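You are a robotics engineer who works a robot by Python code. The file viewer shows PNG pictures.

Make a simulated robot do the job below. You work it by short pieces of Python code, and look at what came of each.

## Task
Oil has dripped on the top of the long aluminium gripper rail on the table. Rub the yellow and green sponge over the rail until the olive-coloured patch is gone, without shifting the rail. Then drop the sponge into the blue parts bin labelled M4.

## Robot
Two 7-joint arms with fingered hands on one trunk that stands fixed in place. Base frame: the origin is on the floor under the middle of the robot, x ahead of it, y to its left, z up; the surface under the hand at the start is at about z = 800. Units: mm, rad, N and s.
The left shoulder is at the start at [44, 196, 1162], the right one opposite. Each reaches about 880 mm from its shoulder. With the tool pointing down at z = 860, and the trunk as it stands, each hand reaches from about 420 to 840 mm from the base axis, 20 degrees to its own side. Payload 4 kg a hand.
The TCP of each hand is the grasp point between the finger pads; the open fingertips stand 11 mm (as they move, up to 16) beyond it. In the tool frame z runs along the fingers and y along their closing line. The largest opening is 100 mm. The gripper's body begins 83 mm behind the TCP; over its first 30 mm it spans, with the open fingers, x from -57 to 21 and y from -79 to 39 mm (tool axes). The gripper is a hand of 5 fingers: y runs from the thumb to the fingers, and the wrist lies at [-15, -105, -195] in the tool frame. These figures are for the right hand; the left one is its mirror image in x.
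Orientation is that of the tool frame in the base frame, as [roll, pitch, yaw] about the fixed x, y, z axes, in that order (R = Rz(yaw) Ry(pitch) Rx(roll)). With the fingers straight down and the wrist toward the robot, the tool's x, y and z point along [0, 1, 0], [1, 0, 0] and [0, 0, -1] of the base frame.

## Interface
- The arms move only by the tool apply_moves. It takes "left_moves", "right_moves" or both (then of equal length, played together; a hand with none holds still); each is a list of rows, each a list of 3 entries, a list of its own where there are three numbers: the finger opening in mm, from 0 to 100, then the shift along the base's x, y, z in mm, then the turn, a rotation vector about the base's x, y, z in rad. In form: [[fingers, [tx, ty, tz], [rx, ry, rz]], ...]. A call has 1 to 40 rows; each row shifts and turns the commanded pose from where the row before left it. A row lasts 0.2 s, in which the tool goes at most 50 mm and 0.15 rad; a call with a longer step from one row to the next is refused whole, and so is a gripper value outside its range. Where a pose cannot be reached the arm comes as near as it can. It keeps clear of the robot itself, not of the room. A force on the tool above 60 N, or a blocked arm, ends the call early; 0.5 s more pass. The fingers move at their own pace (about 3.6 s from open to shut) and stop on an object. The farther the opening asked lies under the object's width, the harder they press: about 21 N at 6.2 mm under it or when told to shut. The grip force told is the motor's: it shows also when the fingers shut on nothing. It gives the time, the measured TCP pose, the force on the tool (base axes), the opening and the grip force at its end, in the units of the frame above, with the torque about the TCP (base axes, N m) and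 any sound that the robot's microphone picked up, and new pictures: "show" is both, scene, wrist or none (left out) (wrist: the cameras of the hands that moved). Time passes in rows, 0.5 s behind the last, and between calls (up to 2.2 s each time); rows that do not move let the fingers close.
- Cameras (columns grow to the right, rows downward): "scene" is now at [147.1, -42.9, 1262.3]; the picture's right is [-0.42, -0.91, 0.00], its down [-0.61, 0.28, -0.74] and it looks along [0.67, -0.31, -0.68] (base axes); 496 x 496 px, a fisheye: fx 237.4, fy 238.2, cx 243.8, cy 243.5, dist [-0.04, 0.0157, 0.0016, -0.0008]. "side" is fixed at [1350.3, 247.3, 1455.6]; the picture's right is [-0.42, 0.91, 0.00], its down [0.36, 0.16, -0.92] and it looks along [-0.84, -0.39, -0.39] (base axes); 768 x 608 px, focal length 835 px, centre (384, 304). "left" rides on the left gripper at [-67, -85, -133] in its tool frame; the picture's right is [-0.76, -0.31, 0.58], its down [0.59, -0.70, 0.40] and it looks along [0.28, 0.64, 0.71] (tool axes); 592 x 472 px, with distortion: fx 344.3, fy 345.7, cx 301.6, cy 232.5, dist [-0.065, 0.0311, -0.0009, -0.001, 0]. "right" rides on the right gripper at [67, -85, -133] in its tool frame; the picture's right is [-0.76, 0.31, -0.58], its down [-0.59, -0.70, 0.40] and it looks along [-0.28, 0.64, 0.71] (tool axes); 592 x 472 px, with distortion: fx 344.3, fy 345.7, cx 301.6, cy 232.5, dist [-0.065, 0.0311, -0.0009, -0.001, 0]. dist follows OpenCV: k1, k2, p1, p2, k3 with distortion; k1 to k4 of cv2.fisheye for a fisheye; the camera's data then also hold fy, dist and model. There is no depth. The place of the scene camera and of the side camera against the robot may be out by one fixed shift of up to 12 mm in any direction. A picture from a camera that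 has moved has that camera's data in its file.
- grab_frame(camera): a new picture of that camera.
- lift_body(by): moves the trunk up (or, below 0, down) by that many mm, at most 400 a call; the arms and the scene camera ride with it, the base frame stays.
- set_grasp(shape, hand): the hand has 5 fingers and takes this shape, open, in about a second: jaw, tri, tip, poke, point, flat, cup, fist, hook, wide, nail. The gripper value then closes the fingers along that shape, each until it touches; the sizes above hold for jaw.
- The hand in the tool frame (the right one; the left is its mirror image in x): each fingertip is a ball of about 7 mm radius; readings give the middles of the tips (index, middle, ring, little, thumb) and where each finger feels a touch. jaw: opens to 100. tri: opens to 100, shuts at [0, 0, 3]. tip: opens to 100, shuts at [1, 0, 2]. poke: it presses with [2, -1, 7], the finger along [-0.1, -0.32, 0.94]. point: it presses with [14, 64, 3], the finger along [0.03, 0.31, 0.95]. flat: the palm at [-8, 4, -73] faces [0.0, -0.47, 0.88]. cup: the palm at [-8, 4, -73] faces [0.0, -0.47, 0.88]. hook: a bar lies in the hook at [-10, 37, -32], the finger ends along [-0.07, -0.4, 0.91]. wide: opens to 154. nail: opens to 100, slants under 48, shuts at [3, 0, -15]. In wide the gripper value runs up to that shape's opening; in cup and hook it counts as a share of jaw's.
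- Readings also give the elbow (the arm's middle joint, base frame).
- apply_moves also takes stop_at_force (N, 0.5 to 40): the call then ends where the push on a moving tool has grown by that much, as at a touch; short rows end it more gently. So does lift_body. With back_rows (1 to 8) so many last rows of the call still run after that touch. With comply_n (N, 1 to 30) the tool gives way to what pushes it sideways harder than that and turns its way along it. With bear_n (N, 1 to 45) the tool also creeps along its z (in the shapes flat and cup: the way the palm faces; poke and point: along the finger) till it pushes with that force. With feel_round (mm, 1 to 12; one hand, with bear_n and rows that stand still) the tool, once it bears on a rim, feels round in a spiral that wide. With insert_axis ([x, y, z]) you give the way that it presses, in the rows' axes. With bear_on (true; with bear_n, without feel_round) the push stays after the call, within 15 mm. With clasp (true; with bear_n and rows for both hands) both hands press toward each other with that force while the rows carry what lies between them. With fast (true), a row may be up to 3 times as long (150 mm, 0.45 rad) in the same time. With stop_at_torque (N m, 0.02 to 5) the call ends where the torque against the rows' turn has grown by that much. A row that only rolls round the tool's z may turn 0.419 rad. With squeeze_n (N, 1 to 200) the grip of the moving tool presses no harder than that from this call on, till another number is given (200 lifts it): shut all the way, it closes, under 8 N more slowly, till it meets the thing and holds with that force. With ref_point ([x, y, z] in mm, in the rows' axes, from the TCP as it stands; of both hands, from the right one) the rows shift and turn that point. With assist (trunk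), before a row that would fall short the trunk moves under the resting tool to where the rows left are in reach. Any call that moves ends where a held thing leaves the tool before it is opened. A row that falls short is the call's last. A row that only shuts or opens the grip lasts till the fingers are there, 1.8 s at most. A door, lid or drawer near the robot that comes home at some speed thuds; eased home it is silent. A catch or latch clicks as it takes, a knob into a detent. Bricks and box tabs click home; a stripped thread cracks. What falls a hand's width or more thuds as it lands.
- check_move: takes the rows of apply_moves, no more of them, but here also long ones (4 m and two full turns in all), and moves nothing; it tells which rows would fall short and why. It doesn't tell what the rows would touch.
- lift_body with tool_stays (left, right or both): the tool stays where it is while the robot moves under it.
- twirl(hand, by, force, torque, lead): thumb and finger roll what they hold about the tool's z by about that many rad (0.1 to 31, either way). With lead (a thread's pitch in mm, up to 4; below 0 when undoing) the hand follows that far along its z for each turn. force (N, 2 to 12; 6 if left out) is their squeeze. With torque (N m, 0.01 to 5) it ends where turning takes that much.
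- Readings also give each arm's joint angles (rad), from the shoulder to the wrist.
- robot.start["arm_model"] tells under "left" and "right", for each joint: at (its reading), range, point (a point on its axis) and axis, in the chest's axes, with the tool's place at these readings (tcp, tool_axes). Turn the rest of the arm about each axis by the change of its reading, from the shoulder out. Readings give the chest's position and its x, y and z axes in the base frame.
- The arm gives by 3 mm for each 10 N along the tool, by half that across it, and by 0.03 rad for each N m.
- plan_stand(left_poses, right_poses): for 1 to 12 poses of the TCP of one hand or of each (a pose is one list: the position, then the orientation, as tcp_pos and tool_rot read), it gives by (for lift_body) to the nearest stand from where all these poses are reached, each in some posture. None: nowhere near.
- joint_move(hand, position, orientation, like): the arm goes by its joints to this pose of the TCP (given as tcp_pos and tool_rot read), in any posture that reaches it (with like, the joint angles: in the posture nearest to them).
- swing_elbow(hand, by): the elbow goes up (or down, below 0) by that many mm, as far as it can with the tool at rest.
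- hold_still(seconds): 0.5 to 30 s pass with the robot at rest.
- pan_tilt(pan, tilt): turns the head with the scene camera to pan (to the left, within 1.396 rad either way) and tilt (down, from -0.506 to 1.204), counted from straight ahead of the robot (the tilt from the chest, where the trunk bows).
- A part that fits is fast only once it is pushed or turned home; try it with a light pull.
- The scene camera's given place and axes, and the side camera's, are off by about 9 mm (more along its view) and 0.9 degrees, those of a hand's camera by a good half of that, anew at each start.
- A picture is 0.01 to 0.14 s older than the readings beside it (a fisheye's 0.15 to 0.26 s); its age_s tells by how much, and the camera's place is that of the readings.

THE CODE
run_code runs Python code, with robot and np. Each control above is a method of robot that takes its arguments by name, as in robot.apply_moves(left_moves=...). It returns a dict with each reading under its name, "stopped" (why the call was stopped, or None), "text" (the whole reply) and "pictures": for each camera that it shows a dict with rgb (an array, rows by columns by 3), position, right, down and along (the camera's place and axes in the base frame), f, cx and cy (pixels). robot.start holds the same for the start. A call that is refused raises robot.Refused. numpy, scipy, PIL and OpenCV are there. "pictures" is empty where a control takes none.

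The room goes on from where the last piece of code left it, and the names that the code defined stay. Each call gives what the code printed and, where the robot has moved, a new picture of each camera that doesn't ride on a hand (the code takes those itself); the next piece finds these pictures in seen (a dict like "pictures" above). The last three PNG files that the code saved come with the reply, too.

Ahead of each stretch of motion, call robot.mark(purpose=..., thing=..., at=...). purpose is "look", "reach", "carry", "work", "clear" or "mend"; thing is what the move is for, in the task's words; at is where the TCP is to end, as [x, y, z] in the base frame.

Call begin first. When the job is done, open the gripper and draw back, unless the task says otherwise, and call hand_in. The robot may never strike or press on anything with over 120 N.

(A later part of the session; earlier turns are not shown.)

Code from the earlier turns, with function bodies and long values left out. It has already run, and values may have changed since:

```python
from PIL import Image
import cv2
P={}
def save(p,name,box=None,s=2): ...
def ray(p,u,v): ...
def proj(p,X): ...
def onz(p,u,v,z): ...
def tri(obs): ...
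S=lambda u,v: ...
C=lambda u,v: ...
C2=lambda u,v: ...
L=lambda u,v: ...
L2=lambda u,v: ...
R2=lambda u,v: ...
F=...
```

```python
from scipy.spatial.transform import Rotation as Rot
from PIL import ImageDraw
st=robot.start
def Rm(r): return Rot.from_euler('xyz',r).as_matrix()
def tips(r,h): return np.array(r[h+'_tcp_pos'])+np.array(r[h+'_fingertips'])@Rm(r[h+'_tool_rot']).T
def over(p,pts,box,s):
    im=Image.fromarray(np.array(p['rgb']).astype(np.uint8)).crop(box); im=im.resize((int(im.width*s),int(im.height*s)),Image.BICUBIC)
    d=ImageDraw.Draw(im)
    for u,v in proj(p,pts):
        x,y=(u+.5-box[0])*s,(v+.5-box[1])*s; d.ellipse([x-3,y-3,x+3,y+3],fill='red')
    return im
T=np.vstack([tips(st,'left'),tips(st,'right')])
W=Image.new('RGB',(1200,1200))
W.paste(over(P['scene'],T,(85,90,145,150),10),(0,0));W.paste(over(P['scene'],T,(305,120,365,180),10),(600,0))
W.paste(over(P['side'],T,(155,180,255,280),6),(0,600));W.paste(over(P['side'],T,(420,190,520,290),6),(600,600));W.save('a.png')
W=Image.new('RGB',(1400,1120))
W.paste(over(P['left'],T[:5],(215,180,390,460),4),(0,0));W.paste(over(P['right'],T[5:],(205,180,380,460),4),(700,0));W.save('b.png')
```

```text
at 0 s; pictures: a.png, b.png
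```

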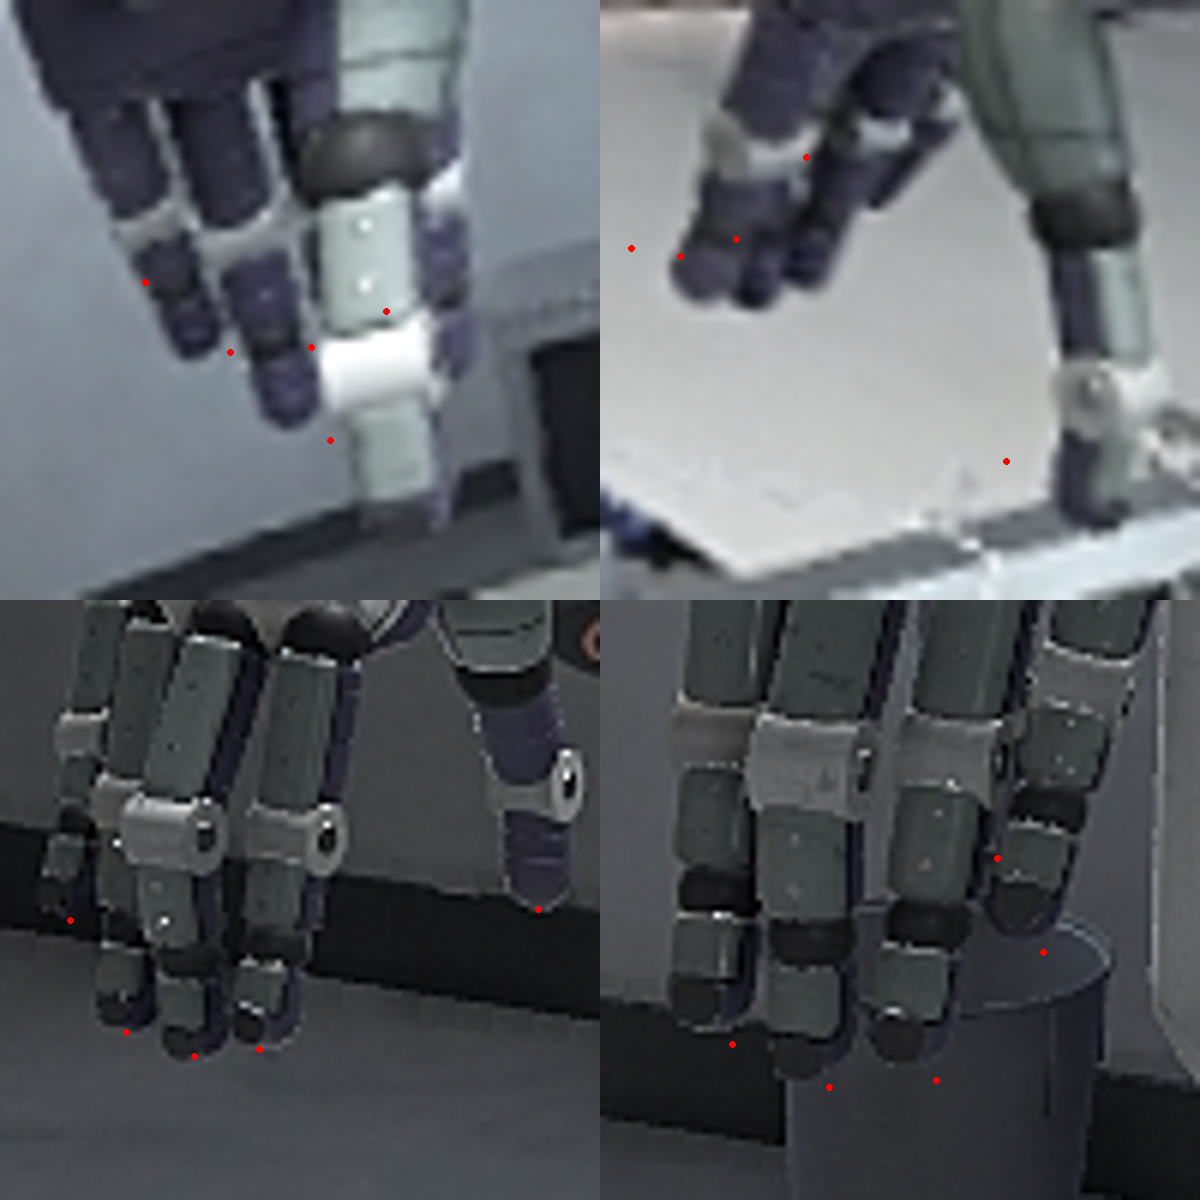

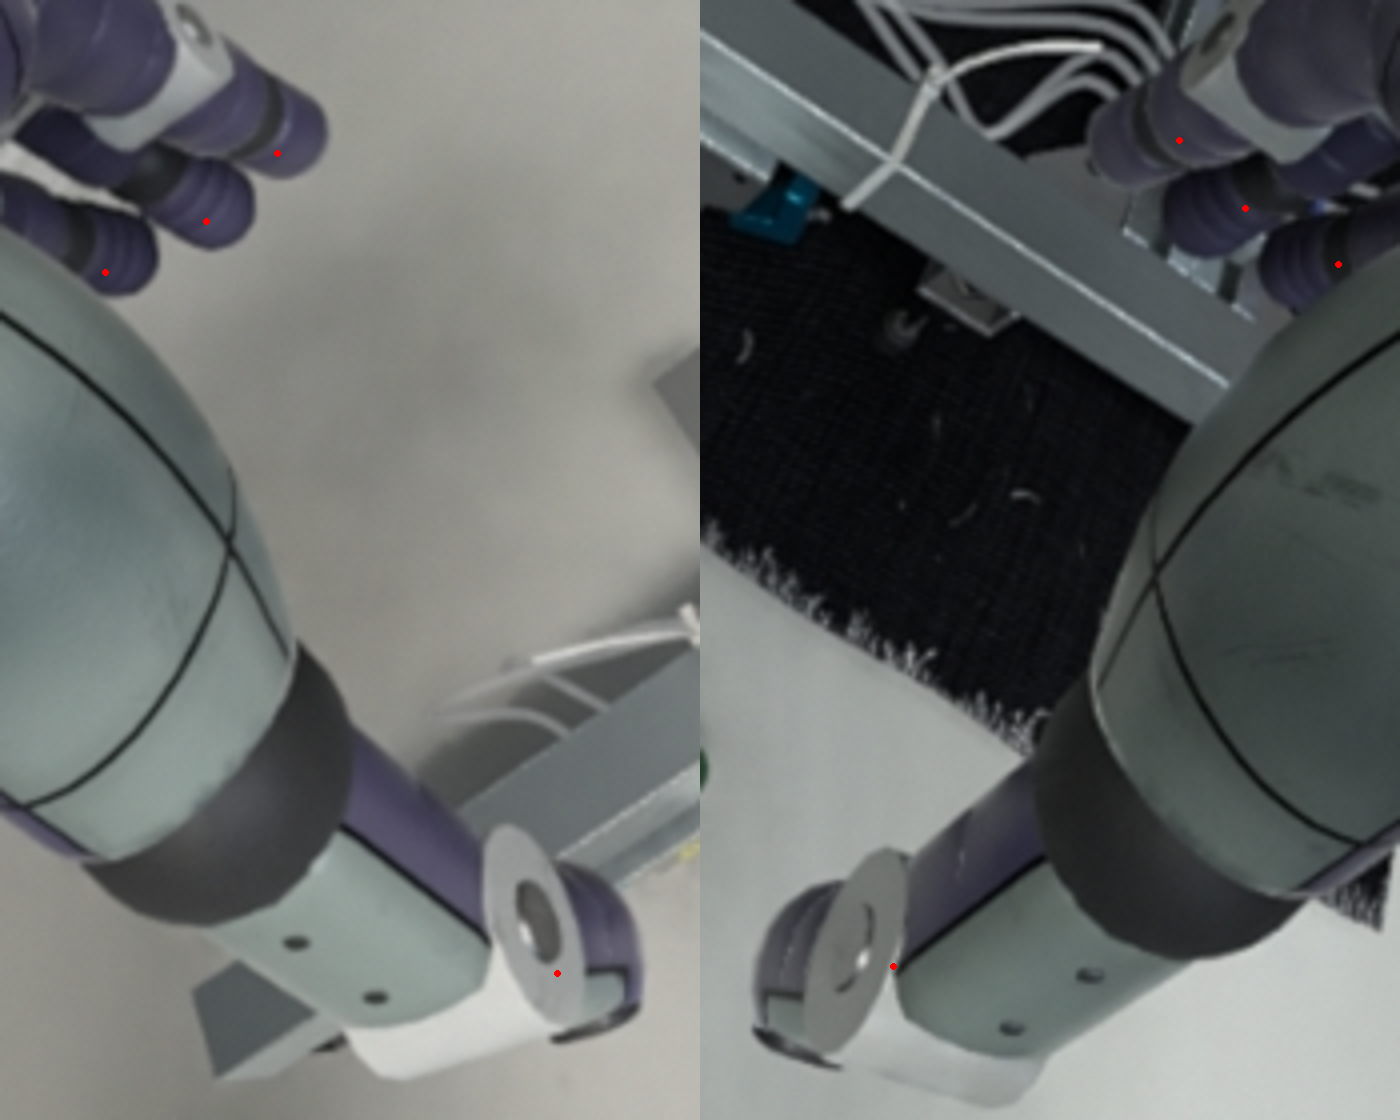

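```python
from scipy.optimize import least_squares
names=['scene','side','left','right']
def nm(p): return [n for n in names if P[n] is p][0]
def corr(p,x):
    # x: shift (cam axes), rot (cam axes)
    A=np.stack([p['right'],p['down'],p['along']],1)
    q=dict(p); q['position']=np.array(p['position'])+A@x[:3]
    B=A@Rot.from_rotvec(x[3:]).as_matrix()
    q['right'],q['down'],q['along']=B.T
    return q
known=[]
def kk(cam,i,x,y,box,s,ox=0,oy=0,w=1): known.append((cam,T[i],box[0]+(x-ox)/s-.5,box[1]+(y-oy)/s-.5,w))
kk('scene',3,192,330,(85,90),10);kk('scene',2,286,397,(85,90),10);kk('scene',4,400,497,(85,90),10);kk('scene',0,441,352,(85,90),10,w=.5)
kk('scene',0,700,272,(305,120),10,600);kk('scene',1,752,282,(305,120),10,600);kk('scene',2,806,265,(305,120),10,600);kk('scene',4,1090,492,(305,120),10,600)
for i,(x,y) in enumerate([(266,1016),(194,1028),(125,1003),(66,890),(537,878)]): kk('side',i,x,y,(155,180),6,0,600)
for i,(x,y) in enumerate([(709,993),(808,1039),(909,1025),(1023,898)]): kk('side',i,x,y,(420,190),6,600,600)
for i,(x,y) in enumerate([(283,134),(211,204),(115,252)]): kk('left',i,x,y,(215,180),4,w=.5)
for i,(x,y) in enumerate([(1132,144),(1207,212),(1302,266)]): kk('right',i,x,y,(205,180),4,700,w=.5)
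F['sp near-left'][2]=(P['right'],80+160/7-.5,290+497/7-.5)
F['sp far-left'][2]=(P['right'],80+495/7-.5,290+175/7-.5)
F['sp far-right'][2]=(P['right'],80+908/7-.5,290+575/7-.5)
F['sp near-right'][2]=(P['right'],80+622/7-.5,290+930/7-.5)
F['tie near corner']=[S(380,360),C(530,103),R2(266,284)]
F['tie2 near corner']=[L(322,1014),S(1268,548)]
F['tie3 tip']=[(P['side'],224/2-.5,774/2-.5),R2(611,383)]
F['plate c1']=[S(941,876),L(256,527)]
F['plate c2']=[S(1034,897),L(190,580)]
keys=list(F)
X0=np.array([tri(F[k])[0] for k in keys])
def res(v):
    cs={n:corr(P[n],v[6*i:6*i+6]) for i,n in enumerate(names)}
    X=v[24:].reshape(-1,3); r=[]
    for k,x in zip(keys,X):
        for p,u,vv in F[k]: r+=list((proj(cs[nm(p)],x)[0]-[u,vv])/.7)
    for c,x,u,vv,w in known: r+=list((proj(cs[c],x)[0]-[u,vv])*w)
    for i,n in enumerate(names):
        s=(8,.011) if i<2 else (3.5,.006)
        r+=list(v[6*i:6*i+3]/s[0])+list(v[6*i+3:6*i+6]/s[1])
    return np.array(r)
sol=least_squares(res,np.r_[np.zeros(24),X0.ravel()],loss='soft_l1',x_scale='jac')
CX={n:sol.x[6*i:6*i+6] for i,n in enumerate(names)}
for n in names: print(n,CX[n][:3],np.degrees(CX[n][3:]))
Q={n:corr(P[n],CX[n]) for n in names}
XX=dict(zip(keys,sol.x[24:].reshape(-1,3)))
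for k in keys: print(k,*tri([(Q[nm(p)],u,v) for p,u,v in F[k]]))
print(sol.fun[-24-2*len(known):-24])
```

```text
scene [-348.82  -50.25    2.4 ] [ 3.07 -0.17  1.05]
side [ 220.86    9.91 -137.36] [-0.96 -0.31  0.63]
left [ 13.48  -5.15 179.39] [-11.54 -44.78   4.78]
right [-215.07 -354.86  -48.81] [-5.23  9.29 -1.66]
tie tip [ 784.7  126.1 1046.8] [13.2, 16.0, 37.8, 15.0]
drop [756.5 214.4 928. ] [3.3, 11.7, 12.1]
patch [ 765.6  195.7 1004.9] [14.1, 12.3, 21.8]
mat far [ 890.4  151.6 1055.1] [44.2, 26.2, 50.4]
mat near [714.7 164.2 908.2] [14.5, 14.5]
tie head [ 787.4   71.1 1016.9] [1.3, 4.4, 10.5, 6.0]
tie2 head [ 764.3  309.8 1013.5] [0.2, 0.2, 0.2]
tie2 tip [ 758.3  337.4 1052.8] [2.1, 5.5, 6.3]
sp near-left [609.3 -17.  943.6] [3.9, 3.3, 2.6]
sp far-left [662.  -32.4 944.5] [0.9, 2.1, 2.5]
sp far-right [ 642.5 -112.7  945.3] [0.9, 1.4, 2.0]
sp near-right [587.8 -97.5 943.4] [3.3, 1.0, 2.7]
bin back near [466.2 251.5 979.6] [1.0, 1.0]
bin back far [575.8 273.4 979.1] [1.1, 1.1]
bin front far [602.1 161.2 948.2] [0.2, 0.2]
bin front near [492.5 139.7 947.4] [0.5, 0.5]
bin top far [594.6 189.6 980.4] [0.0, 0.0]
bin top near [484.1 168.7 979.9] [1.0, 1.0]
tie near corner [ 760.1   73.7 1018.8] [0.8, 1.7, 1.2]
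tie2 near corner [ 732.   303.6 1002.7] [6.0, 6.0]
tie3 tip [ 807.9  -77.2 1071.4] [0.9, 0.9]
plate c1 [ 854.5  287.  1009.3] [13.4, 13.4]
plate c2 [ 852.2  309.7 1013.2] [16.5, 16.5]
[ 174.22   11.92  169.58   15.37  216.49   27.57   85.31    9.59  -15.28   -2.82  -28.82   -1.58  -42.42   -1.43  -12.51   -1.93   37.1    -0.62   61.41
    3.31   85.83    6.31  108.1     6.87   48.97   -4.84 -201.73   -6.78 -205.93   -8.52 -209.84   -7.36 -216.4    -4.47   -0.45  -33.77    9.57    0.16
    0.25   14.52   -0.03    0.94  -24.01  -18.92  -46.52  -40.84]
at 0 s; pictures: none, as the robot has not moved
```

```python
known=[]
kk('scene',3,192,330,(85,90),10);kk('scene',2,286,397,(85,90),10);kk('scene',4,400,497,(85,90),10);kk('scene',0,441,352,(85,90),10,w=.5)
kk('scene',5,700,272,(305,120),10,600);kk('scene',6,752,282,(305,120),10,600);kk('scene',7,806,265,(305,120),10,600);kk('scene',9,1090,492,(305,120),10,600)
for i,(x,y) in enumerate([(266,1016),(194,1028),(125,1003),(66,890),(537,878)]): kk('side',i+5,x,y,(155,180),6,0,600)
for i,(x,y) in enumerate([(709,993),(808,1039),(909,1025),(1023,898)]): kk('side',i,x,y,(420,190),6,600,600)
for i,(x,y) in enumerate([(283,134),(211,204),(115,252)]): kk('left',i,x,y,(215,180),4,w=.5)
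for i,(x,y) in enumerate([(1132,144),(1207,212),(1302,266)]): kk('right',i+5,x,y,(205,180),4,700,w=.5)
sol=least_squares(res,np.r_[np.zeros(24),X0.ravel()],loss='soft_l1',x_scale='jac')
CX={n:sol.x[6*i:6*i+6] for i,n in enumerate(names)}
for n in names: print(n,CX[n][:3],np.degrees(CX[n][3:]))
Q={n:corr(P[n],CX[n]) for n in names}
XX=dict(zip(keys,sol.x[24:].reshape(-1,3)))
for k in keys: print(k,*tri([(Q[nm(p)],u,v) for p,u,v in F[k]]))
print(sol.fun[-24-2*len(known):-24])
```

```text
scene [-15.04  -9.82  -0.69] [-0.15 -0.51  0.87]
side [ 6.14  2.95 -7.22] [-0.35 -0.27  0.55]
left [-1.36  3.01 -5.61] [ 0.11  0.35 -0.39]
right [ 6.14 -0.26 -0.9 ] [ 0.06 -0.24  0.1 ]
tie tip [ 677.5 -159.6  965.2] [0.3, 0.7, 0.3, 1.0]
drop [633.3 -77.9 800.5] [1.1, 1.9, 2.1]
patch [650.5 -82.4 915.4] [0.8, 1.3, 1.2]
mat far [1019.3 -121.6  809.7] [0.6, 0.2, 0.4]
mat near [ 559.6 -129.2  802. ] [0.8, 0.8]
tie head [ 682.1 -233.1  917.4] [0.8, 2.4, 2.1, 0.6]
tie2 head [660.8  39.4 913.4] [2.8, 3.2, 4.1]
tie2 tip [660.7  72.1 962.6] [0.5, 0.6, 0.9]
sp near-left [ 468.4 -343.6  829.3] [2.2, 3.3, 1.5]
sp far-left [ 529.6 -358.2  829.7] [0.6, 0.6, 0.9]
sp far-right [ 509.1 -449.1  831.5] [0.7, 0.4, 0.6]
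sp near-right [ 446.3 -435.   830.5] [1.0, 0.9, 0.3]
bin back near [310.3 -30.6 873.2] [0.1, 0.1]
bin back far [439.1  -3.9 873.7] [0.6, 0.6]
bin front far [ 465.7 -134.5  836.5] [0.1, 0.1]
bin front near [ 337.8 -161.4  835.7] [0.5, 0.5]
bin top far [ 459.4 -101.7  874.6] [0.2, 0.2]
bin top near [ 330.4 -127.9  873.8] [0.2, 0.2]
tie near corner [ 646.  -235.   915.2] [1.3, 1.6, 0.4]
tie2 near corner [627.2  36.5 913.5] [0.1, 0.1]
tie3 tip [ 695.3 -413.6  971.3] [0.0, 0.0]
plate c1 [755.5  -4.7 888.3] [0.1, 0.1]
plate c2 [753.2  19.1 888.5] [0.2, 0.2]
[ 0.31 -0.17 -0.31  0.06  0.26 -0.24  0.06  0.11  0.34  0.48 -0.1   0.13 -0.12  0.07 -0.44  0.3  -1.19  0.43  0.23 -0.46  0.46 -0.14  0.73  0.35 -0.13 -0.19
  0.31  0.16 -0.03 -0.58  0.71  0.4  -0.98  0.18 -0.26  0.43 -0.14 -0.02 -0.51  0.2   1.41 -0.07  0.43 -0.03  0.23  0.13]
at 0 s; pictures: none, as the robot has not moved
```

```python
def ortho(p,x0,x1,y0,y1,z,s=4,grid=20):
    # picture: up = +x, left = +y
    xs=x1-(np.arange(int((x1-x0)*s))+.5)/s; ys=y1-(np.arange(int((y1-y0)*s))+.5)/s
    G=np.stack(np.meshgrid(xs,ys,indexing='ij'),-1); G=np.concatenate([G,np.full(G.shape[:2]+(1,),z)],-1)
    uv=proj(p,G.reshape(-1,3)).reshape(len(xs),len(ys),2).astype(np.float32)
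    im=Image.fromarray(cv2.remap(np.array(p['rgb']).astype(np.uint8),uv[...,0],uv[...,1],cv2.INTER_CUBIC))
    d=ImageDraw.Draw(im)
    for x in range(int(np.ceil(x0/grid))*grid,int(x1),grid):
        d.text((0,(x1-x)*s-5),str(x),fill='red')
        for y in range(int(np.ceil(y0/grid))*grid,int(y1),grid):
            d.ellipse([(y1-y)*s-1,(x1-x)*s-1,(y1-y)*s+1,(x1-x)*s+1],fill='red'); d.text(((y1-y)*s-8,0),str(y),fill='red')
    return im
def stack(ims,name,h=False):
    W=Image.new('RGB',(sum(i.width for i in ims),max(i.height for i in ims)) if h else (max(i.width for i in ims),sum(i.height for i in ims)));o=0
    for i in ims:
        W.paste(i,(o,0) if h else (0,o));o+=i.width if h else i.height
    W.save(name)
stack([ortho(Q[n],610,700,-260,70,914.5) for n in names],'a.png')
stack([ortho(Q[n],430,550,-460,-335,830.5) for n in ['scene','side','right']],'b.png',h=True)
```

```text
at 0 s; pictures: a.png, b.png
```

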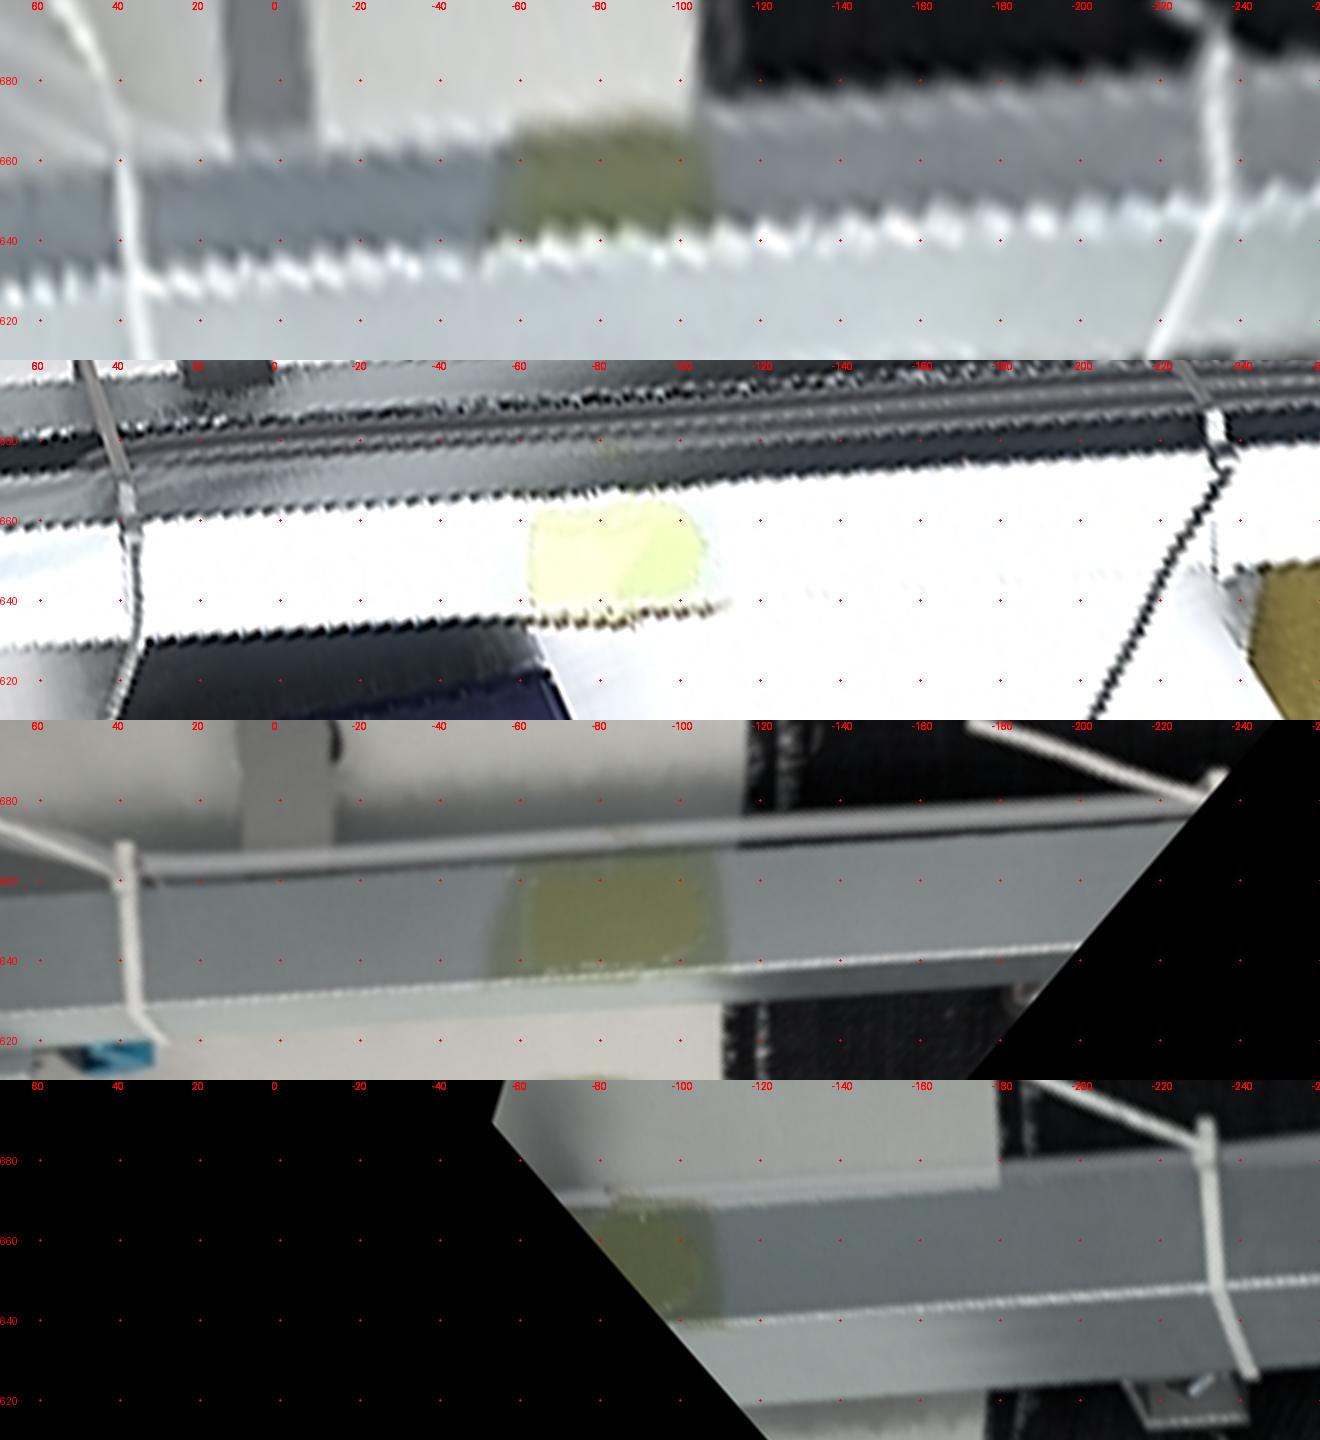

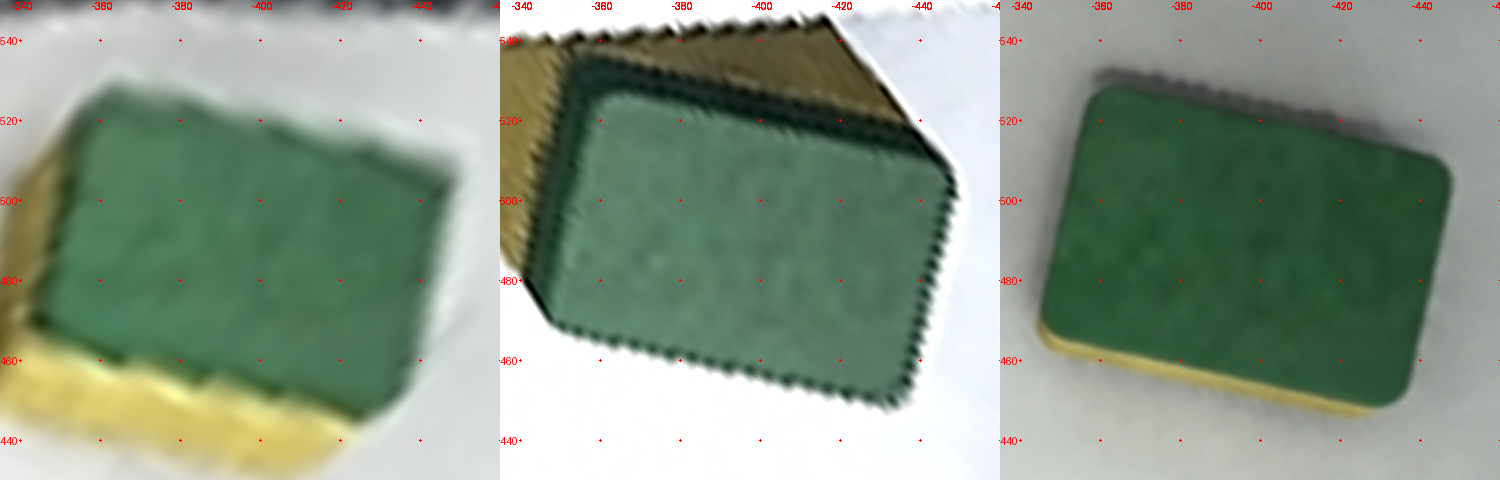

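```python
def Rdown(deg): return Rot.from_euler('z',np.radians(deg)).as_matrix()@np.array([[0,1,0],[1,0,0],[0,0,-1.]])
def rv(Ra,Rb): return Rot.from_matrix(Rb@Ra.T).as_rotvec()
p0=np.array(st['right_tcp_pos']);R0=Rm(st['right_tool_rot'])
way=[([489.6,-391.6,823],-12.7),([500,-370,960],-10),([590,-150,1000],4),([650,-60,1000],4),([650,-60,936],4),([648.5,-30,936],4),([653.5,-105,936],4),([650,-60,990],4),([388,-78,960],12),([388,-78,860],12),([388,-78,960],12)]
rows=[];p,R=p0,R0
for q,a in way:
    rows.append([70,list(np.array(q)-p),list(rv(R,Rdown(a)))]);p,R=np.array(q),Rdown(a)
print(robot.check_move(right_moves=rows)['text'])
lr=[[100,[0,0,0],[0,0,0]] for _ in rows]; lr[0]=[100,[-30,170,0],[0,0,0]]
print(robot.check_move(right_moves=rows,left_moves=lr)['text'])
```

```text
right hand would fall short: row 9, 11 (row 9: joint 4 at its end (1 is at the shoulder); short by 7.0 mm and 0.0 rad; the last pose is in reach with the trunk moved by 50.0 mm; with assist the robot looks for a place from which the rows are in reach)
right fingertips at the last pose, as now bent (base frame): [[440.0, -61.0, 961.0], [445.0, -77.0, 957.0], [449.0, -94.0, 961.0], [448.0, -109.0, 982.0], [331.0, -90.0, 958.0]]
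right hand would fall short: row 9, 11 (row 9: joint 4 at its end (1 is at the shoulder); short by 7.0 mm and 0.0 rad; the last pose is in reach with the trunk moved by 50.0 mm; with assist the robot looks for a place from which the rows are in reach)
left fingertips at the last pose, as now bent (base frame): [[631.0, 159.0, 1187.0], [633.0, 176.0, 1183.0], [634.0, 193.0, 1187.0], [629.0, 208.0, 1208.0], [518.0, 165.0, 1184.0]]
right fingertips at the last pose, as now bent (base frame): [[440.0, -61.0, 961.0], [445.0, -77.0, 957.0], [449.0, -94.0, 961.0], [448.0, -109.0, 982.0], [331.0, -90.0, 958.0]]
at 0 s; pictures: scene, side
```

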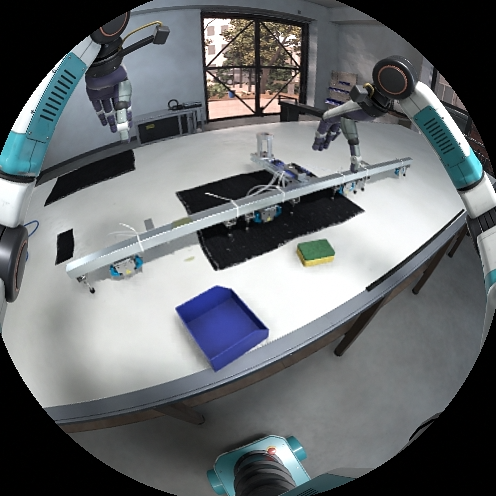

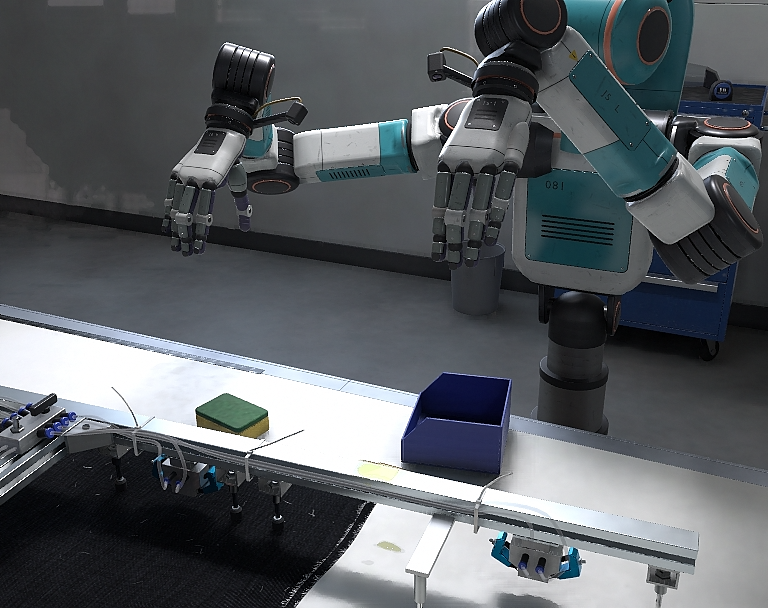

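```python
def ease(n): 
    t=np.arange(n+1)/n; return 3*t**2-2*t**3
cmd={'p':p0.copy(),'R':R0.copy()}
def line_rows(q,Rq,n,g0,g1,p=None,R=None):
    p=cmd['p'] if p is None else p; R=cmd['R'] if R is None else R
    s=ease(n);d=np.array(q,float)-p;w=rv(R,Rq)
    return [[float(g0+(g1-g0)*s[i+1]),(d*(s[i+1]-s[i])).tolist(),(w*(s[i+1]-s[i])).tolist()] for i in range(n)]
G=np.array([489.6,-391.6,824])
robot.mark(purpose='reach',thing='yellow and green sponge',at=G.tolist())
r=robot.apply_moves(right_moves=line_rows(G,Rdown(-12.7),11,100,84),show='wrist')
cmd={'p':G.copy(),'R':Rdown(-12.7)}
print(r['text']); print(tips(r,'right'))
pw=corr(r['pictures']['right'],CX['right'])
save(pw,'a.png'); ortho(pw,430,550,-460,-335,830.5).save('b.png')
save(robot.grab_frame(camera='side')['pictures']['side'],'c.png',box=(160,330,310,460),s=7)
```

```text
clock: 3.0
left_tcp_pos: [606.7, -4.8, 1184.8]
left_tool_rot: [-3.14, -0.001, 1.571]
left_force: [0.4, -0.8, -0.5]
left_torque: [0.01, -0.02, 0.0]
left_gripper_width: 99.8
left_grasp_force: 0.1
left_shape: jaw
left_fingertips: [[-6.0, 55.1, 0.3], [11.1, 57.3, 4.0], [28.6, 58.2, -0.2], [42.8, 53.1, -21.3], [0.2, -57.3, 2.7]]
left_joint angles: [1.566, 0.08, -0.709, 1.421, 0.62, -2.011, 0.768]
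left_elbow: [388.6, 204.3, 1156.2]
right_tcp_pos: [487.8, -391.3, 826.2]
right_tool_rot: [-3.14, 0.001, 1.35]
right_force: [-0.9, -0.6, -0.2]
right_torque: [0.03, 0.02, -0.01]
right_gripper_width: 86.3
right_grasp_force: 0.0
right_shape: jaw
right_fingertips: [[6.1, 48.9, 0.9], [-11.1, 49.6, 4.1], [-27.5, 51.3, 1.9], [-42.8, 49.3, -18.1], [0.4, -50.1, 2.5]]
right_joint angles: [0.316, 1.274, -0.475, 1.993, 0.714, -1.049, 0.916]
right_elbow: [96.8, -520.0, 1057.8]
right joints allow a turn about the tool's z of: [2.269, -3.491]
trunk travel left (down, up): [-361.0, 386.0]
chest position: [24.9, 1.1, 1164.1]
chest axes: [[0.9968, 0.0, -0.0801], [0.0, 1.0, 0.0001], [0.0801, -0.0001, 0.9968]]
head pan, tilt: [-0.435, 0.742]
[[ 536.85 -396.06  825.22]
 [ 533.76 -413.    822.03]
 [ 531.83 -429.37  824.25]
 [ 526.56 -443.85  844.26]
 [ 439.   -379.94  823.78]]
at 3 s; pictures: scene, side, a.png, b.png, c.png
```

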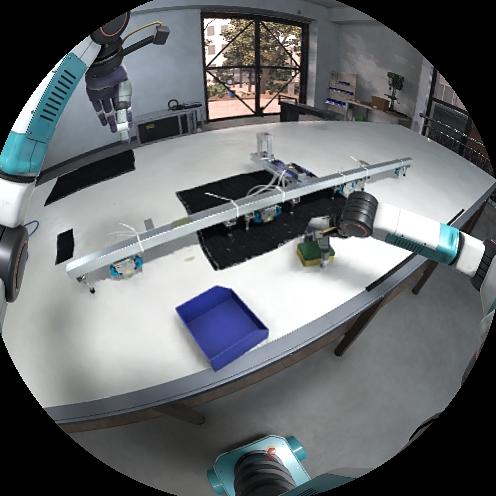

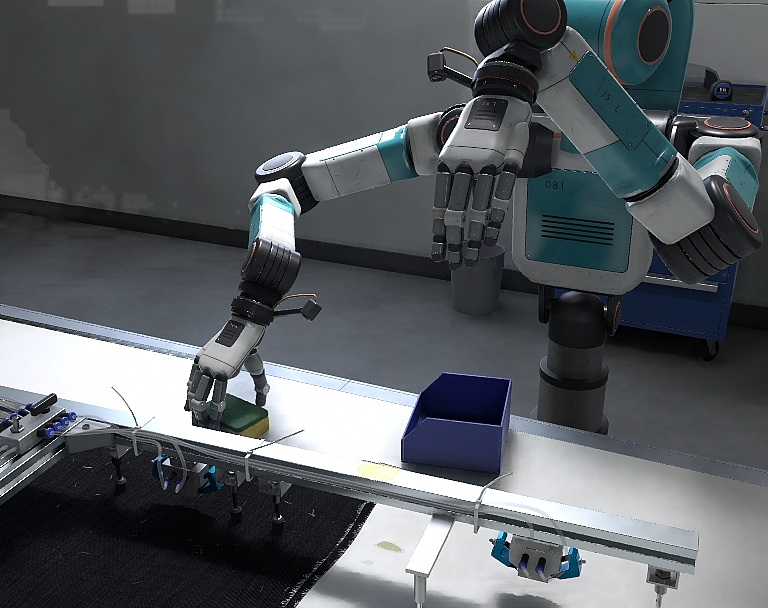

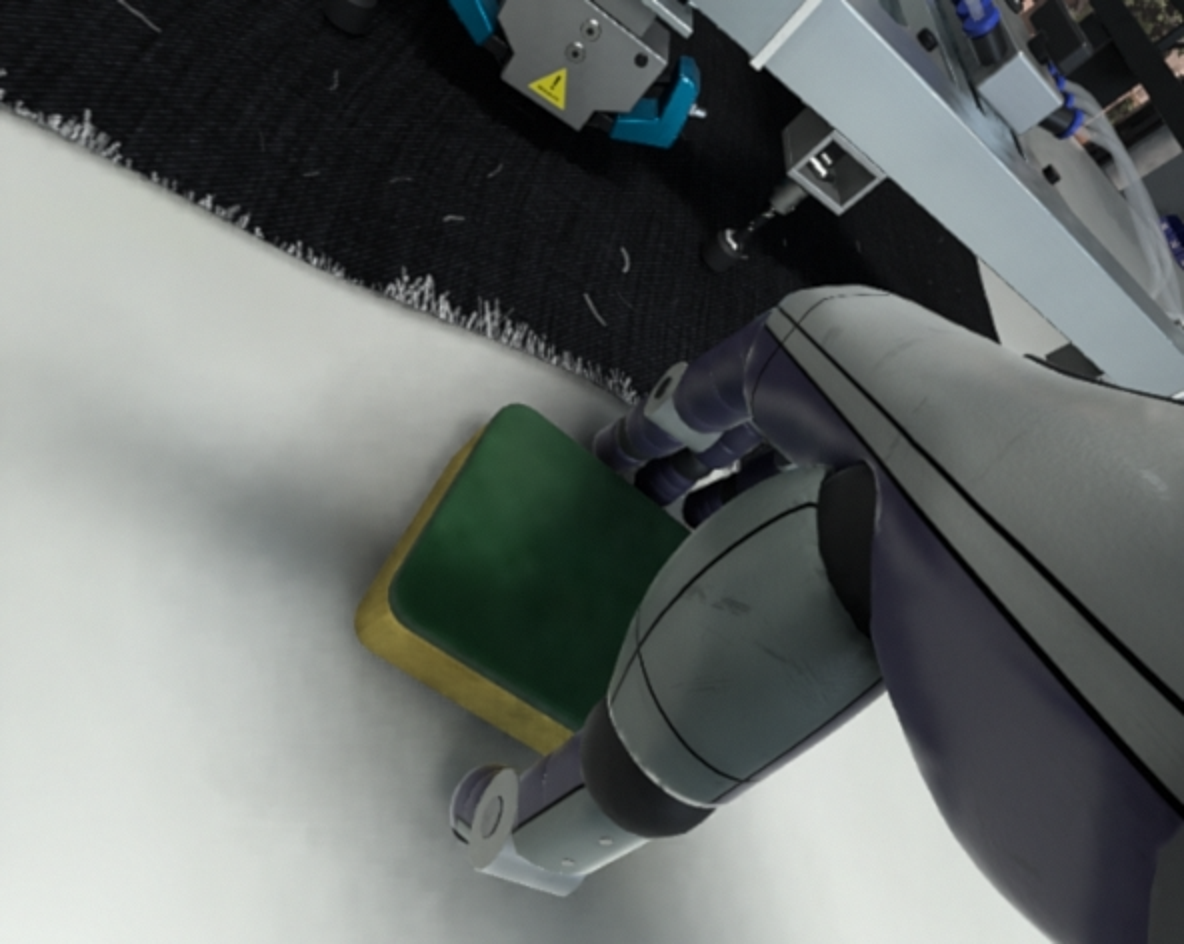

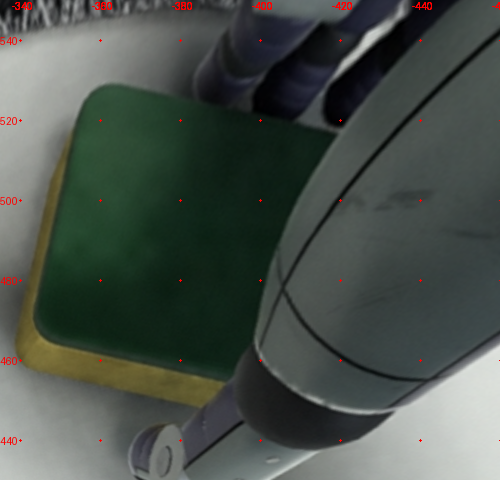

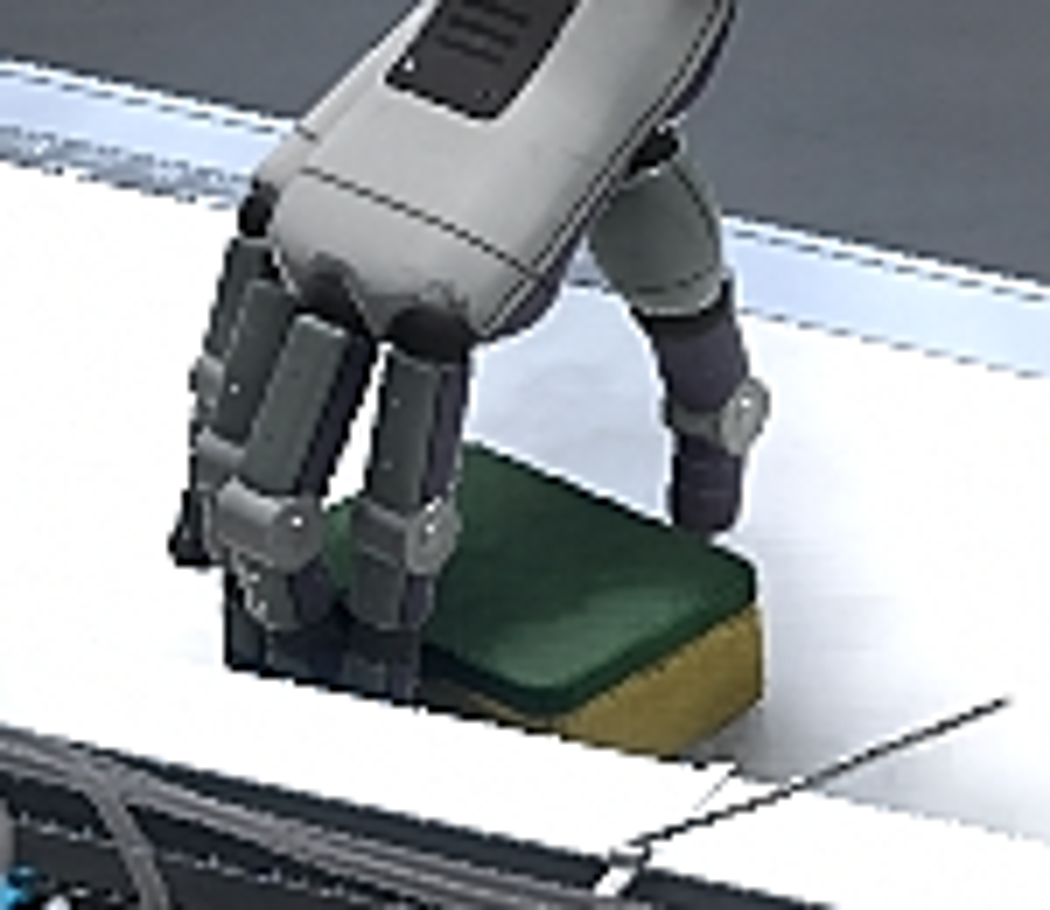

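```python
robot.mark(purpose='reach',thing='yellow and green sponge',at=[489,-391.5,818])
Z=[0,0,0]
r=robot.apply_moves(right_moves=[[78,[0.3,0,-4],Z],[72,[0.2,0,-3],Z],[55,Z,Z],[55,Z,Z],[55,Z,Z]],show='wrist')
cmd['p']=cmd['p']+[.5,0,-7]
def rep(r,h='right'):
    print('stopped',r['stopped'])
    print('\n'.join(l for l in r['text'].split('\n') if not l.startswith(('left' if h=='right' else 'right','trunk','chest','head'))))
rep(r); print(tips(r,'right'))
rg=r
pw=corr(r['pictures']['right'],CX['right']); pw_grasp=pw
save(pw,'a.png'); ortho(pw,430,550,-460,-335,830.5).save('b.png')
```

```text
stopped None
clock: 5.6
right_tcp_pos: [488.8, -391.0, 819.1]
right_tool_rot: [-3.14, 0.001, 1.35]
right_force: [0.7, -1.4, 0.2]
right_mean force: [0.13, -0.07, 0.33]
right_torque: [0.01, 0.0, 0.02]
right_gripper_width: 45.5
right_grasp_force: 1.3
right_shape: jaw
right_fingertips: [[6.5, 26.9, 4.2], [-11.0, 29.7, 3.0], [-27.6, 25.4, 0.9], [-43.9, 24.9, -12.1], [0.8, -34.7, 3.3]]
right_joint angles: [0.318, 1.257, -0.482, 1.977, 0.702, -1.044, 0.909]
right_elbow: [97.3, -517.2, 1055.0]
right joints allow a turn about the tool's z of: [2.269, -3.491]
[[ 516.46 -390.55  814.85]
 [ 515.36 -408.24  816.06]
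 [ 507.54 -423.49  818.19]
 [ 503.5  -439.28  831.2 ]
 [ 455.11 -382.62  815.85]]
at 6 s; pictures: scene, side, a.png, b.png
```

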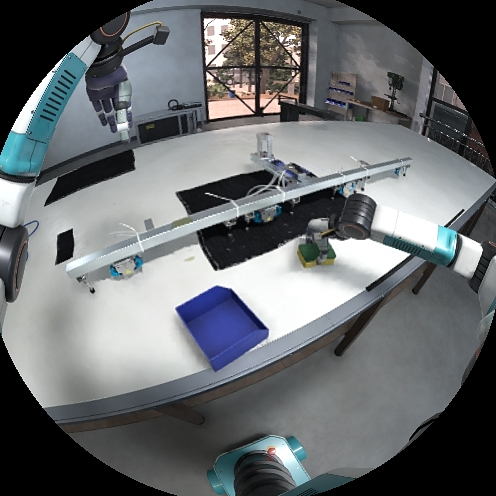

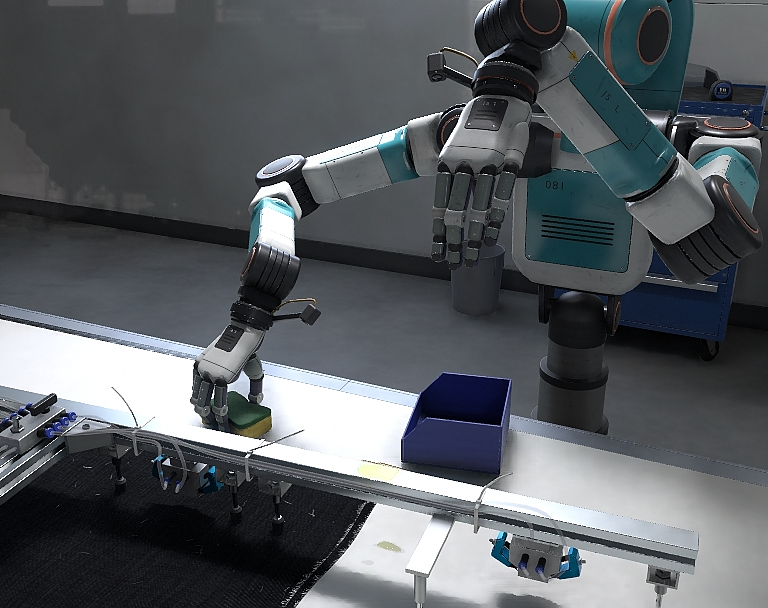

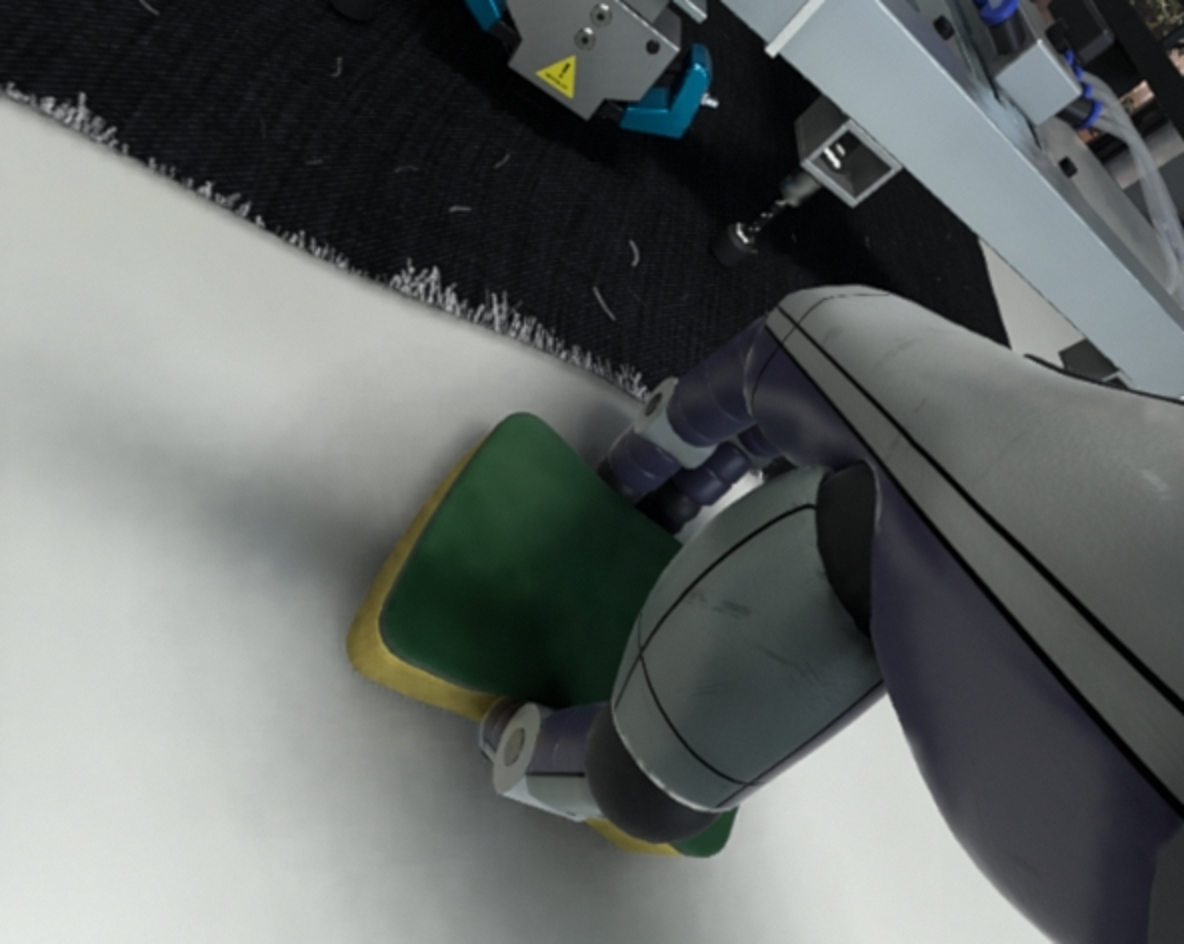

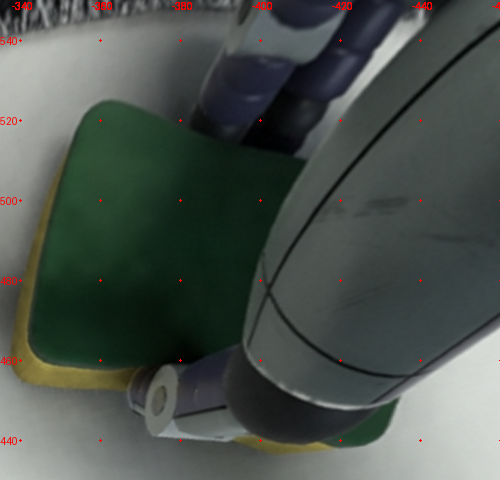

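```python
g=robot.grab_frame(camera='right'); print(g['text']); print(g.keys())
save(g['pictures']['right'],'a.png')
save(seen['side'],'b.png',box=(160,330,310,460),s=7)
save(seen['scene'],'c.png',box=(280,205,360,285),s=10)
```

```text
taken
dict_keys(['stopped', 'text', 'taken', 'pictures'])
at 6 s; pictures: a.png, b.png, c.png
```

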